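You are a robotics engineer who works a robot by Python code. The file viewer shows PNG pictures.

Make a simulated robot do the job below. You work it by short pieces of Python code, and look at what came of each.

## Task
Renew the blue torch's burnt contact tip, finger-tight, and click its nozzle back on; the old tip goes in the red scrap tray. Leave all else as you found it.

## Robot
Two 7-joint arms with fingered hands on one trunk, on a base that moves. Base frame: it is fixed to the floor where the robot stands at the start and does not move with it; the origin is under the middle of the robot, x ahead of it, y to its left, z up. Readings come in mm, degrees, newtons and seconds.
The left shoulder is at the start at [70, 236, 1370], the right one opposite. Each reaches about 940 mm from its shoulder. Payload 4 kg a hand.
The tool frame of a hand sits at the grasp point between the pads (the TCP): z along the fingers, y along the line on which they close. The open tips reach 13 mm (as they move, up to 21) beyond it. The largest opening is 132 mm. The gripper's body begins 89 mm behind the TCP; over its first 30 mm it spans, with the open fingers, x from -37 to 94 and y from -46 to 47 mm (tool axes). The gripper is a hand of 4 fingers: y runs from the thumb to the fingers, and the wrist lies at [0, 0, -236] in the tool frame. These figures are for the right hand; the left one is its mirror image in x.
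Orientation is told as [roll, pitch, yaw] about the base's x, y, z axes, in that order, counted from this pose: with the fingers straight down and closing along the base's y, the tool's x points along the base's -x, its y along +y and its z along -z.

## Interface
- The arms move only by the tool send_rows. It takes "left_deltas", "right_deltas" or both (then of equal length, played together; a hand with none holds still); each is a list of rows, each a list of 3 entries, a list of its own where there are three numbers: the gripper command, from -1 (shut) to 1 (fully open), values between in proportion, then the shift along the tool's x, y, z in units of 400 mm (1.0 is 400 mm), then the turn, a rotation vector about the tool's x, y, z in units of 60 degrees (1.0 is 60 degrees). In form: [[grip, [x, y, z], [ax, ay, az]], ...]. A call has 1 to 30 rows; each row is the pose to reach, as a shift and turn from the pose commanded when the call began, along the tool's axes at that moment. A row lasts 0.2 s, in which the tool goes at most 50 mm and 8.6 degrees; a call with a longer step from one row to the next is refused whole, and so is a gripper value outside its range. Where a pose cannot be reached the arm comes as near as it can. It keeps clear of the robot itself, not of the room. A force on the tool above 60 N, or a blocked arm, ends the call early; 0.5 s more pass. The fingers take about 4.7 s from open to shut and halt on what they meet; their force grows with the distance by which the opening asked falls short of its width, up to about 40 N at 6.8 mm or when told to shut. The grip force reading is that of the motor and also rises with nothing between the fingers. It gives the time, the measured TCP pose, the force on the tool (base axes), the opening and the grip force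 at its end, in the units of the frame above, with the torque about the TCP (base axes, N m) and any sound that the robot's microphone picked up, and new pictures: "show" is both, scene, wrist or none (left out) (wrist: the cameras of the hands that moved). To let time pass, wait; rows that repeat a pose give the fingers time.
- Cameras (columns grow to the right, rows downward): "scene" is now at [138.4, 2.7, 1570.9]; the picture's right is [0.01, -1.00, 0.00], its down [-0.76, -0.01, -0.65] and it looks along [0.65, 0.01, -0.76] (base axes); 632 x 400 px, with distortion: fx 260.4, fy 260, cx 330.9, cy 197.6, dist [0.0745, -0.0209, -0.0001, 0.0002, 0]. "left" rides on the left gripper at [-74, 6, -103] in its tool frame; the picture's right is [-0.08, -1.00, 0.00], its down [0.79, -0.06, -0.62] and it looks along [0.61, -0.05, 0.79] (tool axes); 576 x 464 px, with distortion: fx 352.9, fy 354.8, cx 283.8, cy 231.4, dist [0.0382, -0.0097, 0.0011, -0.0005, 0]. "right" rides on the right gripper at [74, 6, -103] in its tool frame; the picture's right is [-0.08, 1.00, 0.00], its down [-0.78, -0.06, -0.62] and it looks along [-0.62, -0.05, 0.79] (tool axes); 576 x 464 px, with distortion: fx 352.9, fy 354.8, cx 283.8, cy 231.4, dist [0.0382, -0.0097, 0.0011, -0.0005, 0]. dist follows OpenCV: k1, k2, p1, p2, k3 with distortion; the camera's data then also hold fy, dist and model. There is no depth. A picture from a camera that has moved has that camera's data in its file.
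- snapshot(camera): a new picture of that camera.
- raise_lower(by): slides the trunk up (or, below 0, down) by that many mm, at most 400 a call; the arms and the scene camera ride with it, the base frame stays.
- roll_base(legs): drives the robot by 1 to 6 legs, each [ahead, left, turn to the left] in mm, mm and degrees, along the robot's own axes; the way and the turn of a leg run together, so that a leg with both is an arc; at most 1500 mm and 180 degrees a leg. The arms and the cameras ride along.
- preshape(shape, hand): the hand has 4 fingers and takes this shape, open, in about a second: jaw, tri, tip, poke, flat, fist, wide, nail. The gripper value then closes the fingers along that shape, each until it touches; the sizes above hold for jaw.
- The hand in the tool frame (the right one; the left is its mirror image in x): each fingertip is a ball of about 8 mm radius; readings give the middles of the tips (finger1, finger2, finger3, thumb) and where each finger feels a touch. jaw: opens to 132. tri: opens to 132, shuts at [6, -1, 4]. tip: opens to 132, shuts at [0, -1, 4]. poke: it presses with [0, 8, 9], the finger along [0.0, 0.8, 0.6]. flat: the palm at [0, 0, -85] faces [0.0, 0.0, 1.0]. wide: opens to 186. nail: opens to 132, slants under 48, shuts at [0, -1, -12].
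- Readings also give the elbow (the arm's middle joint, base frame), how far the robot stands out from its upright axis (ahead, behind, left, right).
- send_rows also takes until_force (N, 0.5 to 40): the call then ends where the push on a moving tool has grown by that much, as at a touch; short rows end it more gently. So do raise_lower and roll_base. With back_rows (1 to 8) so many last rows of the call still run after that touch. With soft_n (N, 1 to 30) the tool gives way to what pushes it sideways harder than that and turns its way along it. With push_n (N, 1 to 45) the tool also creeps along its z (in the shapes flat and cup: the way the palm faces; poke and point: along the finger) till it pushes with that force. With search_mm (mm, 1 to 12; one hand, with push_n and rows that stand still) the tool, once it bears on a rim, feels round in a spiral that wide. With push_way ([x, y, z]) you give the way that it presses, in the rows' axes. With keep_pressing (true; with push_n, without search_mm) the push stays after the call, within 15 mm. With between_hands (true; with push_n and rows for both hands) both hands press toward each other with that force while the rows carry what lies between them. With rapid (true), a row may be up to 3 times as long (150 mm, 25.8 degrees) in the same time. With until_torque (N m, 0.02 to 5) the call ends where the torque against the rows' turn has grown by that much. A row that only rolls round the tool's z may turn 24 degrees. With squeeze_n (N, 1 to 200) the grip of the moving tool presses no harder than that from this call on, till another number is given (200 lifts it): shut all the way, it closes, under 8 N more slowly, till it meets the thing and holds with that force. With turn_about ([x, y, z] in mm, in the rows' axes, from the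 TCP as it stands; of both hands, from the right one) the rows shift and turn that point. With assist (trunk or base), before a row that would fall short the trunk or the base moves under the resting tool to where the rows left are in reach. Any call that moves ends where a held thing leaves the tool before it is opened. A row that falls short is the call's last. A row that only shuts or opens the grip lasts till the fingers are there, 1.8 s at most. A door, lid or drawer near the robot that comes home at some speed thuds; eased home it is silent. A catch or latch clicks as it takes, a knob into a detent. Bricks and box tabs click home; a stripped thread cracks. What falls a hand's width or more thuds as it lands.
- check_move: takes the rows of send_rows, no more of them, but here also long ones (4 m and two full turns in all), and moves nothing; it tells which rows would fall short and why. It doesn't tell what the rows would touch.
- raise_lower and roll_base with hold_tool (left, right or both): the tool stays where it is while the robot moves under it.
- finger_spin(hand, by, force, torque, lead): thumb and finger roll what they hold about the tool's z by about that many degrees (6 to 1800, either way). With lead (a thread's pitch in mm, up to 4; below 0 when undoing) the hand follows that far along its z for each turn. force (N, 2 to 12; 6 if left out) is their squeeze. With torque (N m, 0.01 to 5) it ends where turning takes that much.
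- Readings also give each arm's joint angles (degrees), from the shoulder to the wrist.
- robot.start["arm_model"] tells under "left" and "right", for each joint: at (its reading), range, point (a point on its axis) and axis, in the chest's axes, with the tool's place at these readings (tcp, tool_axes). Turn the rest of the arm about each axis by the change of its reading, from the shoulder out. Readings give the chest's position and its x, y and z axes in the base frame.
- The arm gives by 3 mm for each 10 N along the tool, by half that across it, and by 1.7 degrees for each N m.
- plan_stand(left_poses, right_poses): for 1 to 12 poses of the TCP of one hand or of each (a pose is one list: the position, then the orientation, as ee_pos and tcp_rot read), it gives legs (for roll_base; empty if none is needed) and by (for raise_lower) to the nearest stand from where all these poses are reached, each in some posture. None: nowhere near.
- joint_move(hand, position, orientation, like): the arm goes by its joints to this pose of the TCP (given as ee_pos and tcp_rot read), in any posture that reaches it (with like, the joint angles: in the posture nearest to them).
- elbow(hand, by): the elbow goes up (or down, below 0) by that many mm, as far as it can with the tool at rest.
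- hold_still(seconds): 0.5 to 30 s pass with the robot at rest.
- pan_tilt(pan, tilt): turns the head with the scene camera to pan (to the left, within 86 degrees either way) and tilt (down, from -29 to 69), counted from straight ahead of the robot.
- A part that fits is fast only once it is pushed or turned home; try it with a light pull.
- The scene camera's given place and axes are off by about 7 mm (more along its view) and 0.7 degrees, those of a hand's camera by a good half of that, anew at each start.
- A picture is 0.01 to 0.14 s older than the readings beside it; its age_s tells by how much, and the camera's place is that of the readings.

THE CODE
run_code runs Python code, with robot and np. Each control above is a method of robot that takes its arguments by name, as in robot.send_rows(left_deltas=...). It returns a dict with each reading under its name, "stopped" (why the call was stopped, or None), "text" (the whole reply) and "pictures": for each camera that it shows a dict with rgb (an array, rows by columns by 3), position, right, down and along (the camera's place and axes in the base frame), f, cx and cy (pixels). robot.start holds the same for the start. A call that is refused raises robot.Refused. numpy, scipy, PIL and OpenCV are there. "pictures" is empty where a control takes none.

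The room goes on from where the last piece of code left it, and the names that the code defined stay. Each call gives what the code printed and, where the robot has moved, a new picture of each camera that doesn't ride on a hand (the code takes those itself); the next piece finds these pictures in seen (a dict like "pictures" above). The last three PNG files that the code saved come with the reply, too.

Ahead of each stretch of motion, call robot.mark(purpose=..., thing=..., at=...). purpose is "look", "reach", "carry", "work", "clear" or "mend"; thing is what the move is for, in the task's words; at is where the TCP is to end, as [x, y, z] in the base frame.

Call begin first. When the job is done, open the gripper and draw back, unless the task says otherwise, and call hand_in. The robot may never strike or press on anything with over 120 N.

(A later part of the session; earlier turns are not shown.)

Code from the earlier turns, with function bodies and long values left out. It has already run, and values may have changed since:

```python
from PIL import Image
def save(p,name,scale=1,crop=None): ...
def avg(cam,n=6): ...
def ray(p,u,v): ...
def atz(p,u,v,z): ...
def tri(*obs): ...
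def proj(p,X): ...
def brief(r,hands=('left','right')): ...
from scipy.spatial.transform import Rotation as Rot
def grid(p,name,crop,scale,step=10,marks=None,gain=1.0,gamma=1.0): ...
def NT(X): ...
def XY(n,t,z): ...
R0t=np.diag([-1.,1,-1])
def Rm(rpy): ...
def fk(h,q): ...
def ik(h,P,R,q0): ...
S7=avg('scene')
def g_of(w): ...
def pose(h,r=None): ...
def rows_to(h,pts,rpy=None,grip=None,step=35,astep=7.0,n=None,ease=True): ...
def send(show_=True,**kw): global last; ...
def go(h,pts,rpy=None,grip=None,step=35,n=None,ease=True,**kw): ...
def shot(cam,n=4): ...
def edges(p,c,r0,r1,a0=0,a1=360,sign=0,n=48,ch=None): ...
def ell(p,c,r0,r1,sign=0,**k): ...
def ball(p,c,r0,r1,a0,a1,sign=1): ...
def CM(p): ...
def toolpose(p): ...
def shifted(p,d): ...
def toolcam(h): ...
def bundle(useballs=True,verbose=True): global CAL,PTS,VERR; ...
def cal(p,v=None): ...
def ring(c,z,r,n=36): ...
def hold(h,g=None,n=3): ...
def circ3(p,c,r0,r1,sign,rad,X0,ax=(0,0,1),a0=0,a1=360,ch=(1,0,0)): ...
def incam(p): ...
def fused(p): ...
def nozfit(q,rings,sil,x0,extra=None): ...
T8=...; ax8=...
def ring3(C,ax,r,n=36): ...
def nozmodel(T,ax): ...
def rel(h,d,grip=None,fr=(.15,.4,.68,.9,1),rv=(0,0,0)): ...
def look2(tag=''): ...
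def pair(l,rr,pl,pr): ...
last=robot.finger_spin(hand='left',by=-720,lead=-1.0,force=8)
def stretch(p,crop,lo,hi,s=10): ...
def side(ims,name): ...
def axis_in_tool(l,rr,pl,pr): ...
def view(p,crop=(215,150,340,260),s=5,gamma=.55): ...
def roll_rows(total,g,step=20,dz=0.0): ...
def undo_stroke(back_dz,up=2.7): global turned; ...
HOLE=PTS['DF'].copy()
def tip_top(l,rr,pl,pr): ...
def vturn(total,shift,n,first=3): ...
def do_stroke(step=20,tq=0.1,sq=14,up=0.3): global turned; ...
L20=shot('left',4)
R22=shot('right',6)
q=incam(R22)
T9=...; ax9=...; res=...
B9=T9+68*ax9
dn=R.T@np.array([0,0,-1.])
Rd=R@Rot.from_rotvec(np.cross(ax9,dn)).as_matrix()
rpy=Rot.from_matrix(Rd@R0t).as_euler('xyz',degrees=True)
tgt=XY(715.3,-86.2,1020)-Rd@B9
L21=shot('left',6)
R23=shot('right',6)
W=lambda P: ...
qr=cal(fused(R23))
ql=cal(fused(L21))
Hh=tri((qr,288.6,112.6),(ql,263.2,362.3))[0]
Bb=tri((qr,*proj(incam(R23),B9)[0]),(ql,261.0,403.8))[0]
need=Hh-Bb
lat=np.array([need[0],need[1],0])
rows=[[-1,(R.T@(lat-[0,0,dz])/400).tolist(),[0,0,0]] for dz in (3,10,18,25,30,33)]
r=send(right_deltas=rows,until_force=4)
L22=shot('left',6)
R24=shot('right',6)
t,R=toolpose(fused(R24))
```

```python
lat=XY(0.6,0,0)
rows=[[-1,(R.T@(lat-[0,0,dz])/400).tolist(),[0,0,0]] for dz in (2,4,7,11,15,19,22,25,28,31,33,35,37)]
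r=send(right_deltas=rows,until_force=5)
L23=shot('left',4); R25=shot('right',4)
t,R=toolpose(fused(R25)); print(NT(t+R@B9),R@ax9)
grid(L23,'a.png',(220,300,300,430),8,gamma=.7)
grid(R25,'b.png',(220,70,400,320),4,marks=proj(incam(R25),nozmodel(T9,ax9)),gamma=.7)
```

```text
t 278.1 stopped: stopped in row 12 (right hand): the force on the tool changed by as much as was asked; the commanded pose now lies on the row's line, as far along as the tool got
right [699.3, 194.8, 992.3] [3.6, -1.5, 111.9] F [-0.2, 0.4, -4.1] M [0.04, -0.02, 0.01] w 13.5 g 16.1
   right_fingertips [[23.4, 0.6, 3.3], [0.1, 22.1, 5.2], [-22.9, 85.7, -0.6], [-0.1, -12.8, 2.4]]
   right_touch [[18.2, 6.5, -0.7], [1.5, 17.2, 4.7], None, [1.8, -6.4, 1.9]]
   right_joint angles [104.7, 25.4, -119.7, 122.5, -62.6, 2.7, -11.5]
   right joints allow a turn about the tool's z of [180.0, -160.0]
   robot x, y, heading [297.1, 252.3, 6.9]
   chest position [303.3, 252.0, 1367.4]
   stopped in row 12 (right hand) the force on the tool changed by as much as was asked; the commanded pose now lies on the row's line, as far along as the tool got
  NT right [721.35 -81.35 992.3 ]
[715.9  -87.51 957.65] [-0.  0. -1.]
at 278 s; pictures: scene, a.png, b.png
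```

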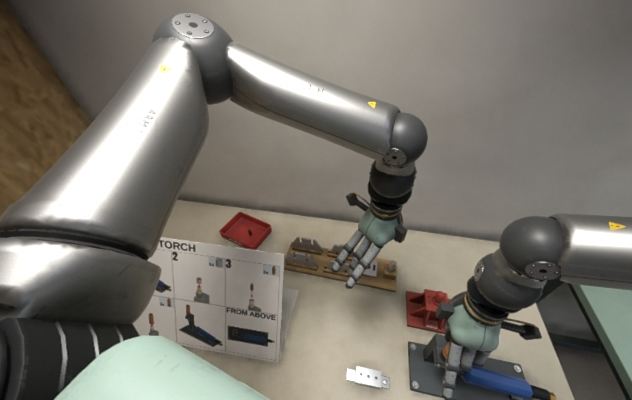

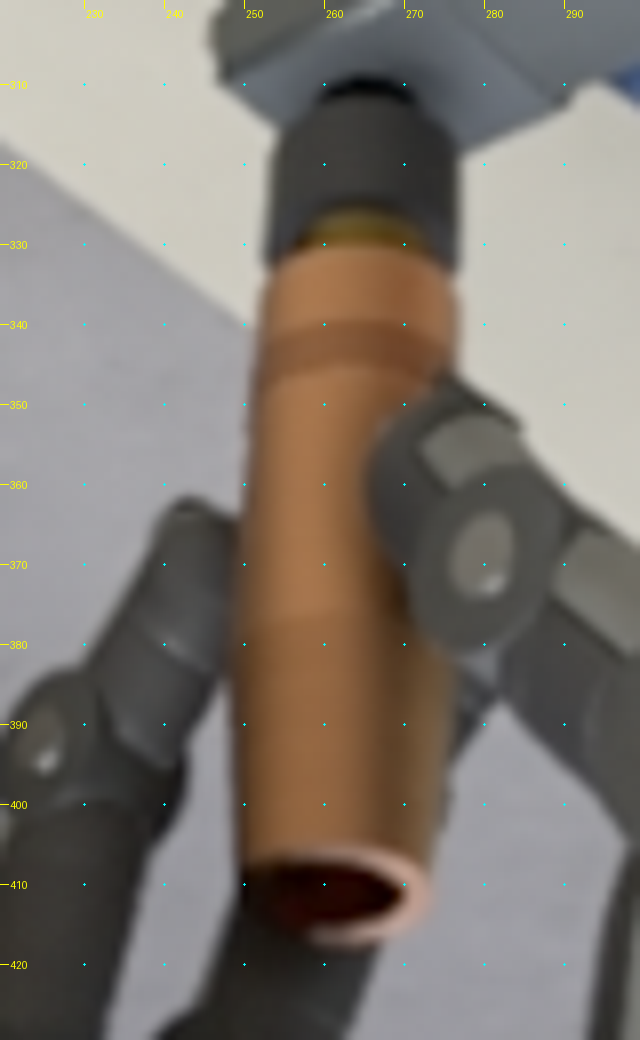

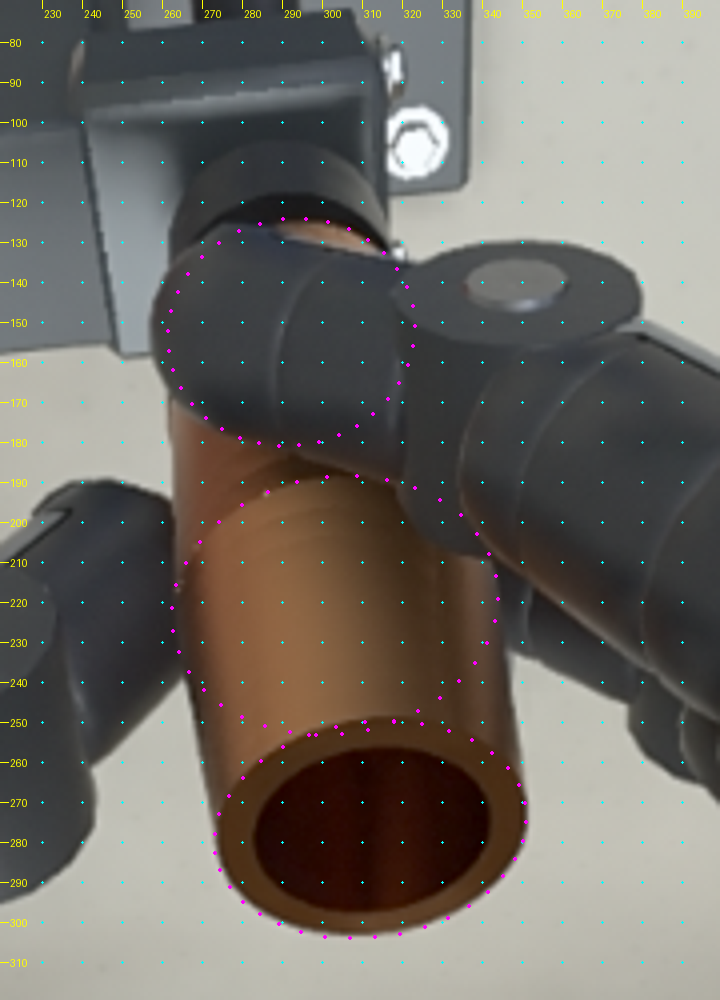

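```python
robot.mark(purpose='work',thing="blue torch's nozzle",at=XY(721,-81,984).tolist())
rows=[[-1,(R.T@np.array([0,0,-dz])/400).tolist(),[0,0,0]] for dz in (0.5,1.5,3,4.5,6,7.5,9,10.5,12,13.5,15,16.5,18)]
r=send(right_deltas=rows,until_force=30,squeeze_n=30)
L24=shot('left',4); R26=shot('right',4)
t,R=toolpose(fused(R26)); print(NT(t+R@B9),R@ax9)
grid(L24,'a.png',(220,300,300,430),8,gamma=.7)
grid(R26,'b.png',(220,70,400,320),4,marks=proj(incam(R26),nozmodel(T9,ax9)),gamma=.7)
```

```text
t 281.2 stopped: None
right [700.3, 196.1, 981.7] [3.6, -1.5, 111.8] F [-0.8, -0.4, 14.7] M [0.05, 0.13, -0.05] w 14.3 g 30.4
   right_fingertips [[23.1, -5.4, -0.9], [-0.2, 22.8, 4.9], [-22.5, 89.7, -1.1], [0.1, -9.2, 0.3]]
   right_touch [[17.6, 7.6, -8.2], [0.7, 18.5, 5.3], None, [2.4, -4.1, 0.6]]
   right_joint angles [103.2, 25.0, -120.3, 121.1, -62.1, 1.7, -12.4]
   right joints allow a turn about the tool's z of [190.0, -160.0]
   robot x, y, heading [297.1, 252.3, 6.9]
   chest position [301.1, 252.8, 1367.3]
   heard snap
  NT right [722.77 -80.52 981.7 ]
[716.99 -86.47 946.84] [-0.  0. -1.]
at 281 s; pictures: scene, a.png, b.png
```

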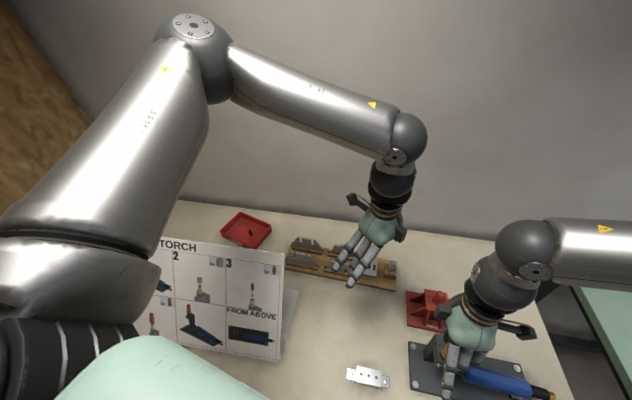

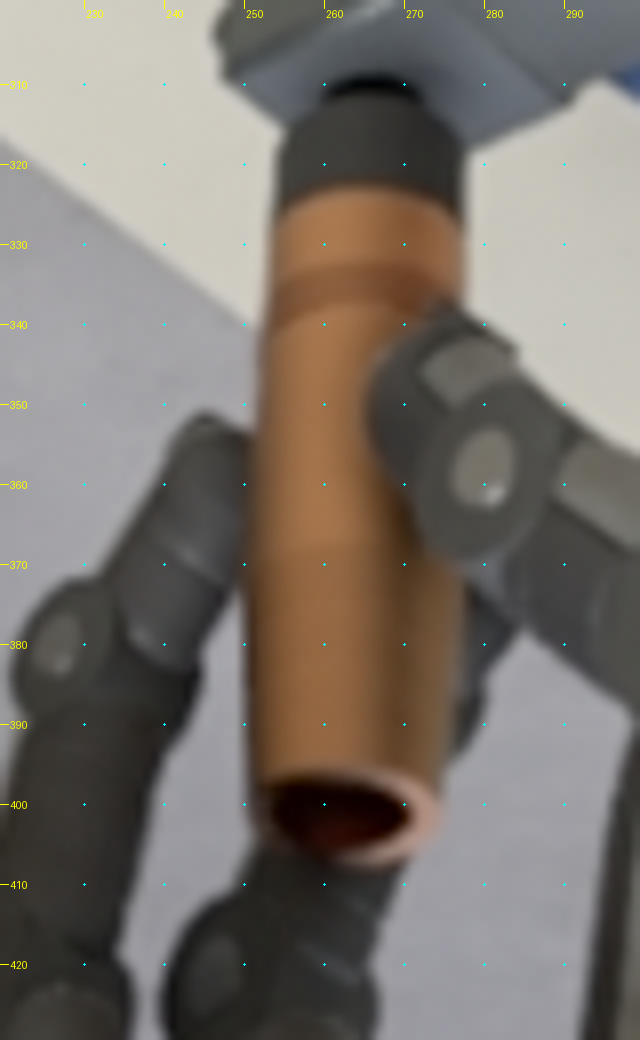

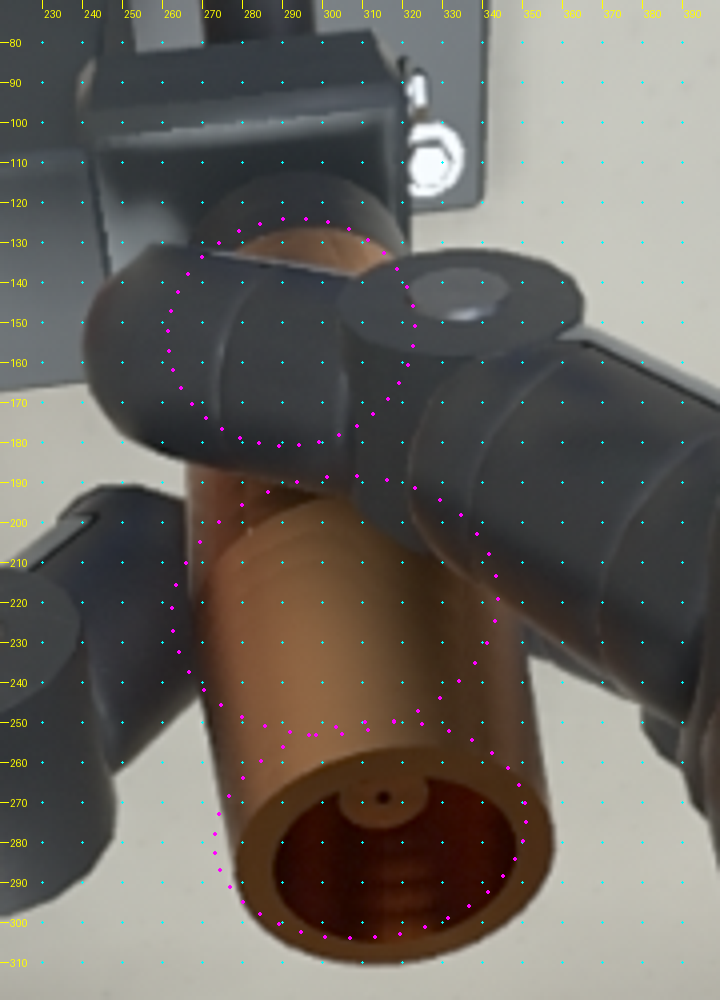

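```python
rows=[[-1,(R.T@np.array([0,0,dz])/400).tolist(),[0,0,0]] for dz in (2.5,5,7,8.3,9.3,9.3,9.3)]
r=send(right_deltas=rows)
L25=shot('left',4); side([view(p,(230,300,295,420),s=7,gamma=.7) for p in (L24,L25)],'a.png')
```

```text
t 282.9 stopped: None
right [700.4, 195.0, 984.5] [3.5, -1.8, 111.9] F [0.5, 4.3, -4.7] M [0.15, -0.01, 0.0] w 11.9 g 30.5
   right_mean force [2.26, 3.17, -3.83]
   right_fingertips [[22.9, -4.0, 0.6], [0.3, 23.5, 6.5], [-22.5, 89.7, -1.1], [-0.4, -10.0, 0.5]]
   right_touch [[17.6, 8.0, -7.0], [1.3, 17.9, 5.7], None, [2.4, -3.8, 1.3]]
   right_joint angles [103.4, 25.4, -120.0, 121.9, -62.2, 1.6, -12.2]
   right joints allow a turn about the tool's z of [190.0, -160.0]
   robot x, y, heading [297.1, 252.3, 6.9]
   chest position [303.2, 252.1, 1367.5]
  NT right [722.45 -81.57 984.5 ]
at 283 s; pictures: scene, a.png
```

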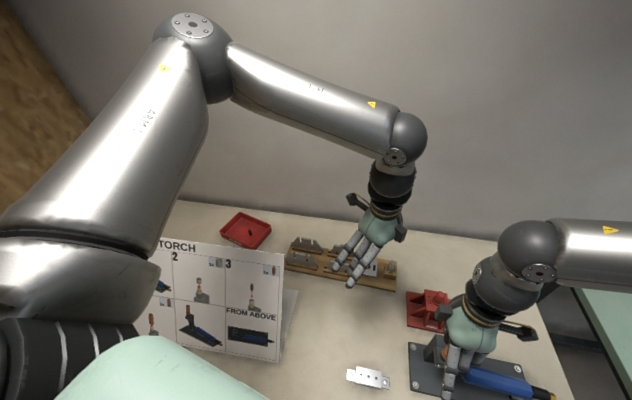

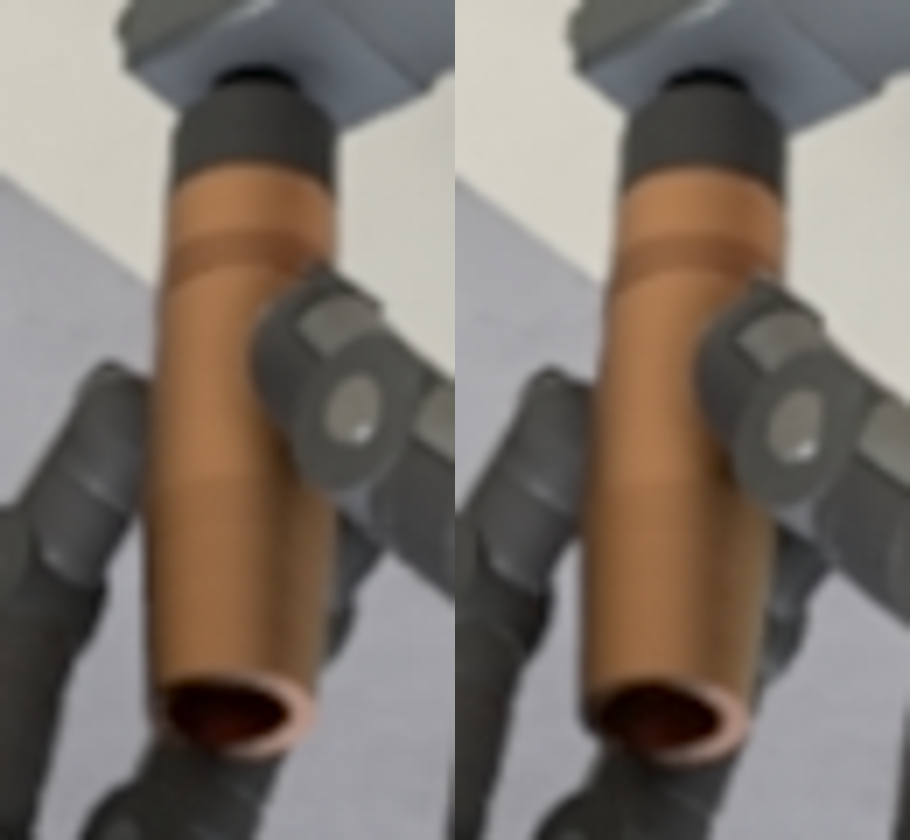

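```python
robot.mark(purpose='clear',thing="blue torch's nozzle",at=XY(720,-190,1120).tolist())
r=send(right_deltas=hold('right',g_of(54),2))
if last['right_gripper_width']>44:
    rows=rows_to('right',[XY(721,-81,1095),XY(720,-190,1120)],[0,0,112],1.0,step=26)
    assert robot.check_move(right_deltas=rows)['text'].startswith('every row')
    r=send(right_deltas=rows)
L26=shot('left',4); R27=shot('right',4); S8=avg('scene')
side([view(p,(230,300,295,420),s=7,gamma=.7) for p in (L24,L26)],'a.png'); save(R27,'b.png',2)
A=view(S7,(200,195,560,400),s=3,gamma=1);B=view(S8,(200,195,560,400),s=3,gamma=1); o=Image.new('RGB',(A.width,2*A.height)); o.paste(A,(0,0)); o.paste(B,(0,A.height)); o.save('c.png')
print(proj(cal(fused(R27)),PTS['N']),proj(cal(fused(L26)),PTS['N']))
```

```text
t 286.4 stopped: None
right [700.9, 195.7, 983.5] [3.4, -1.7, 111.9] F [0.2, 1.0, 0.8] M [0.01, -0.04, 0.04] w 54.6 g 0.1
   right_mean force [0.21, 0.03, -0.15]
   right_fingertips [[23.3, 36.0, 5.3], [-0.4, 35.4, 5.7], [-22.9, 102.6, -12.0], [0.1, -37.1, 3.3]]
   right_joint angles [103.3, 25.3, -120.1, 121.5, -62.3, 1.7, -12.3]
   right joints allow a turn about the tool's z of [190.0, -160.0]
   robot x, y, heading [297.1, 252.3, 6.9]
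   chest position [303.8, 251.6, 1365.6]
  NT right [723.17 -81.11 983.5 ]
t 288.8 stopped: None
right [736.6, 92.5, 1121.6] [0.2, 0.4, 112.0] F [0.1, -0.1, 0.4] M [0.0, 0.0, 0.0] w 132.0 g 0.0
   right_fingertips [[23.2, 74.0, 4.5], [0.5, 74.4, 5.3], [-22.9, 102.6, -12.0], [-0.4, -76.0, 3.8]]
   right_joint angles [125.5, 44.8, -119.1, 129.8, -72.5, 17.0, -23.8]
   right joints allow a turn about the tool's z of [190.0, -150.0]
   robot x, y, heading [297.1, 252.3, 6.9]
   chest position [302.9, 251.9, 1367.0]
  NT right [ 717.61 -190.17 1121.6 ]
[[298.62 249.1 ]] [[261.92 402.8 ]]
at 289 s; pictures: scene, a.png, b.png, c.png
```

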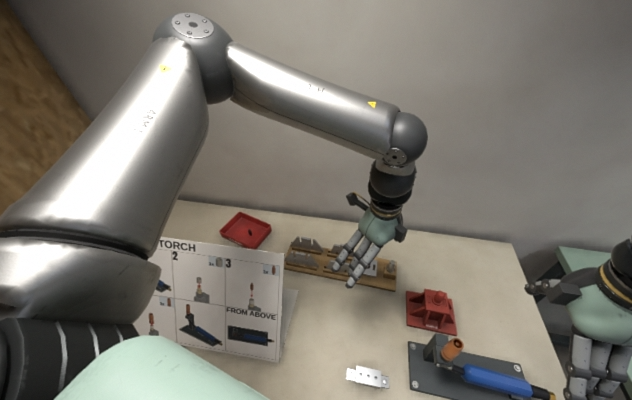

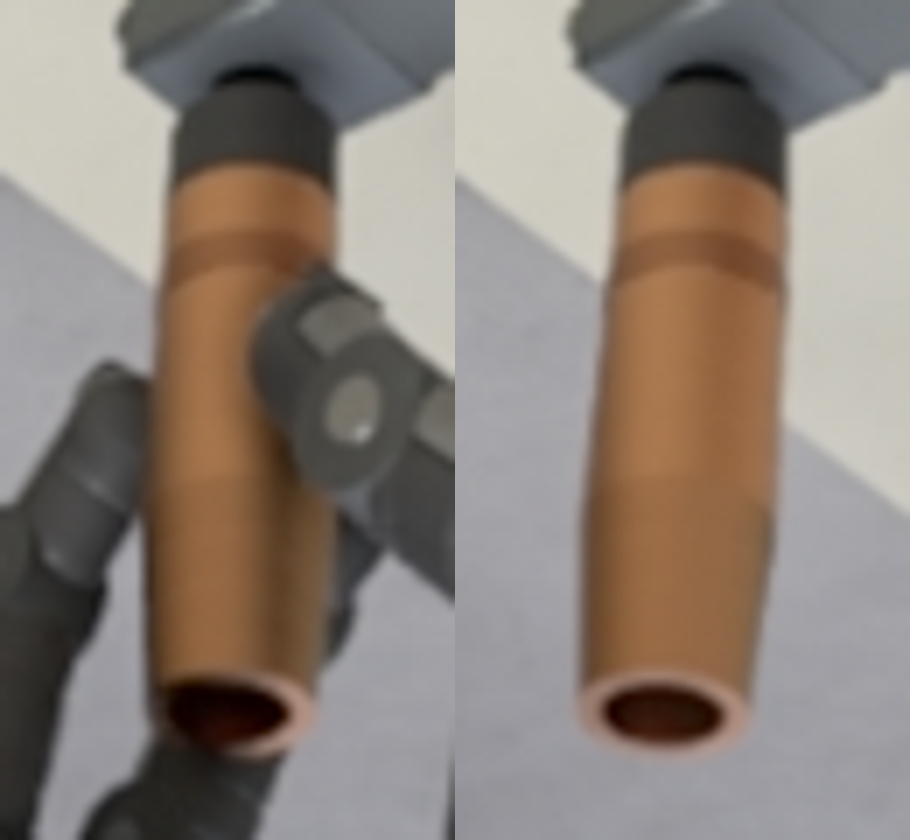

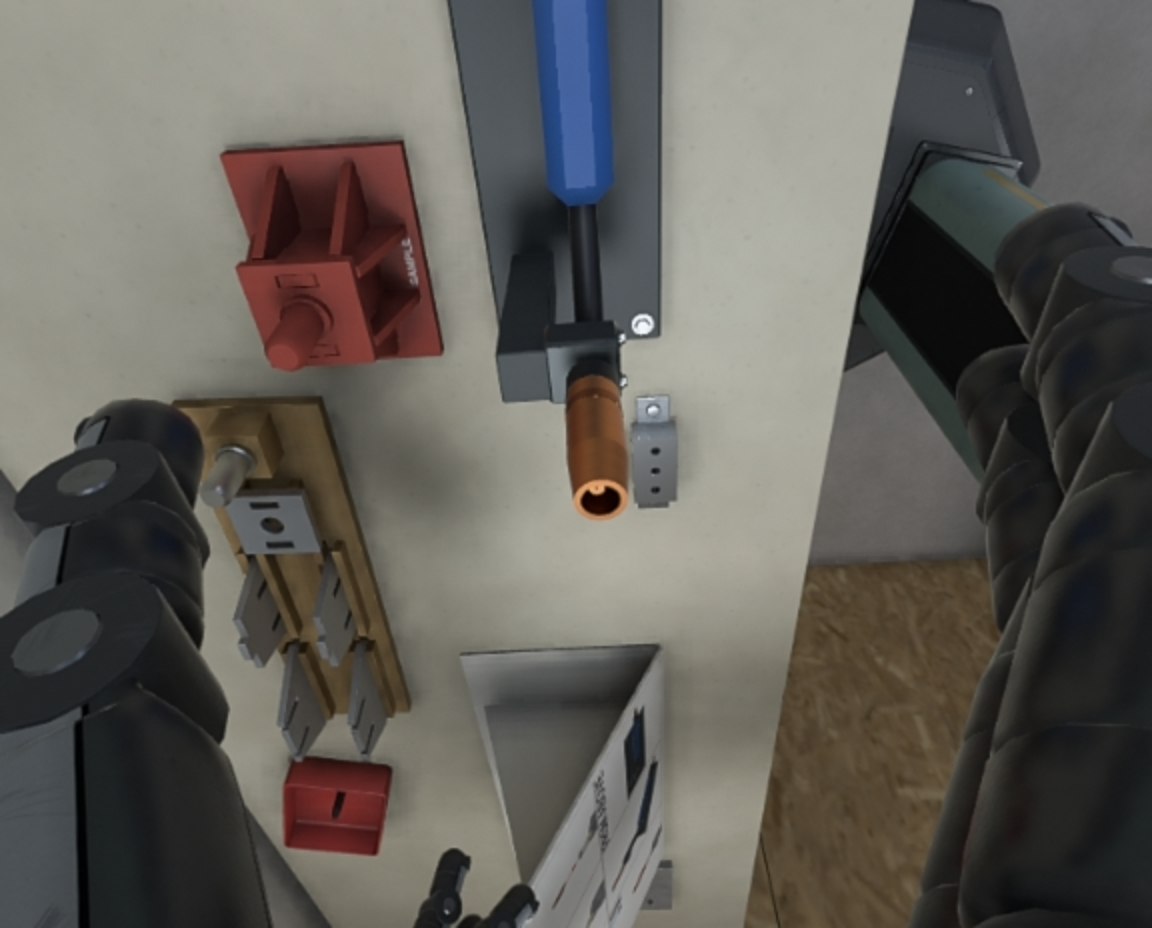

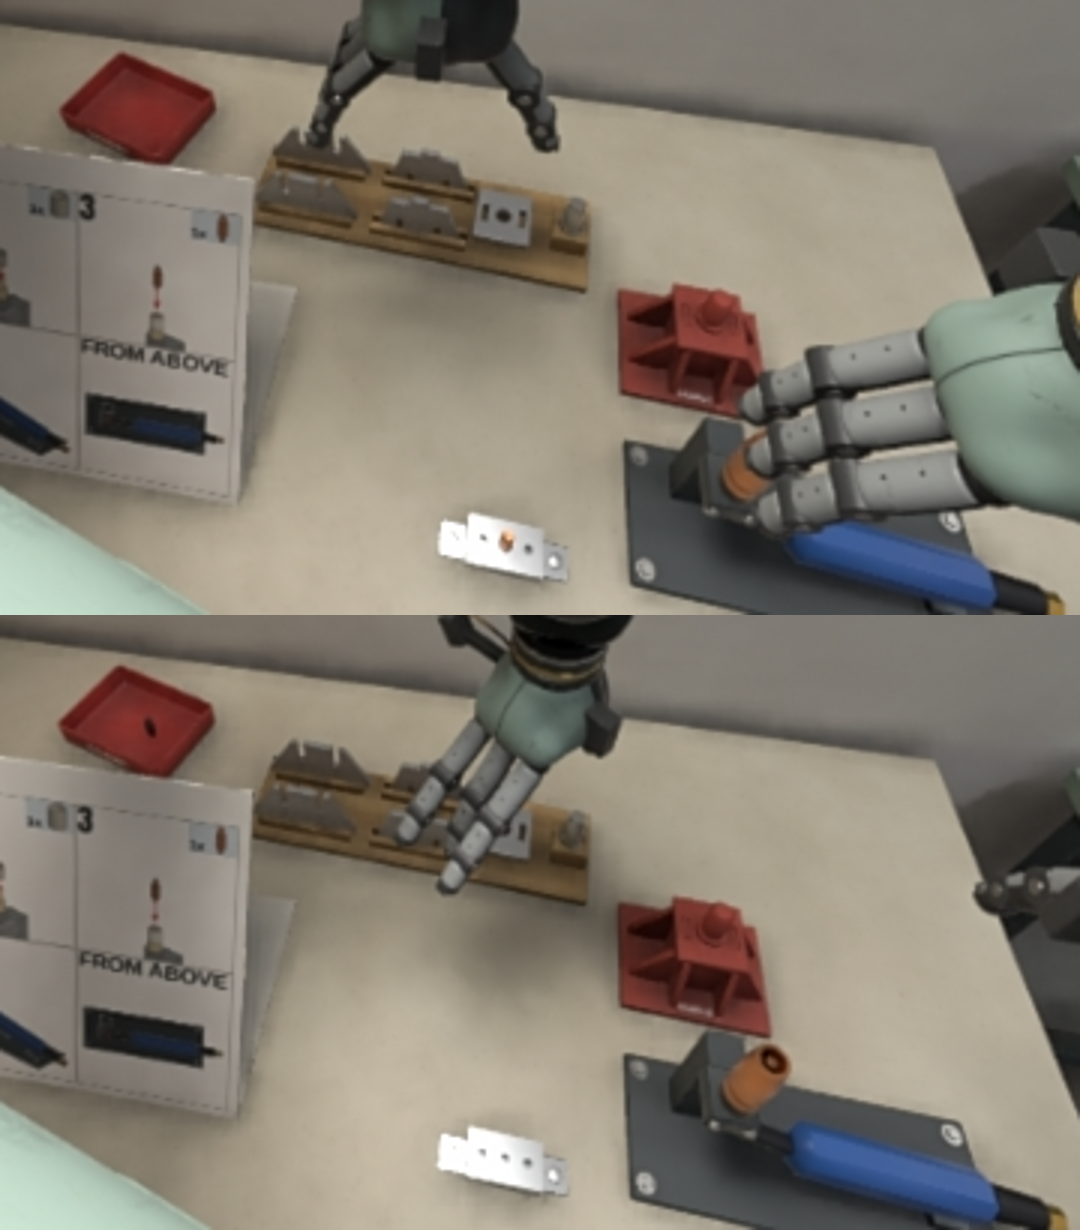

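Request:
hand_in()

```text
Handed in.
```

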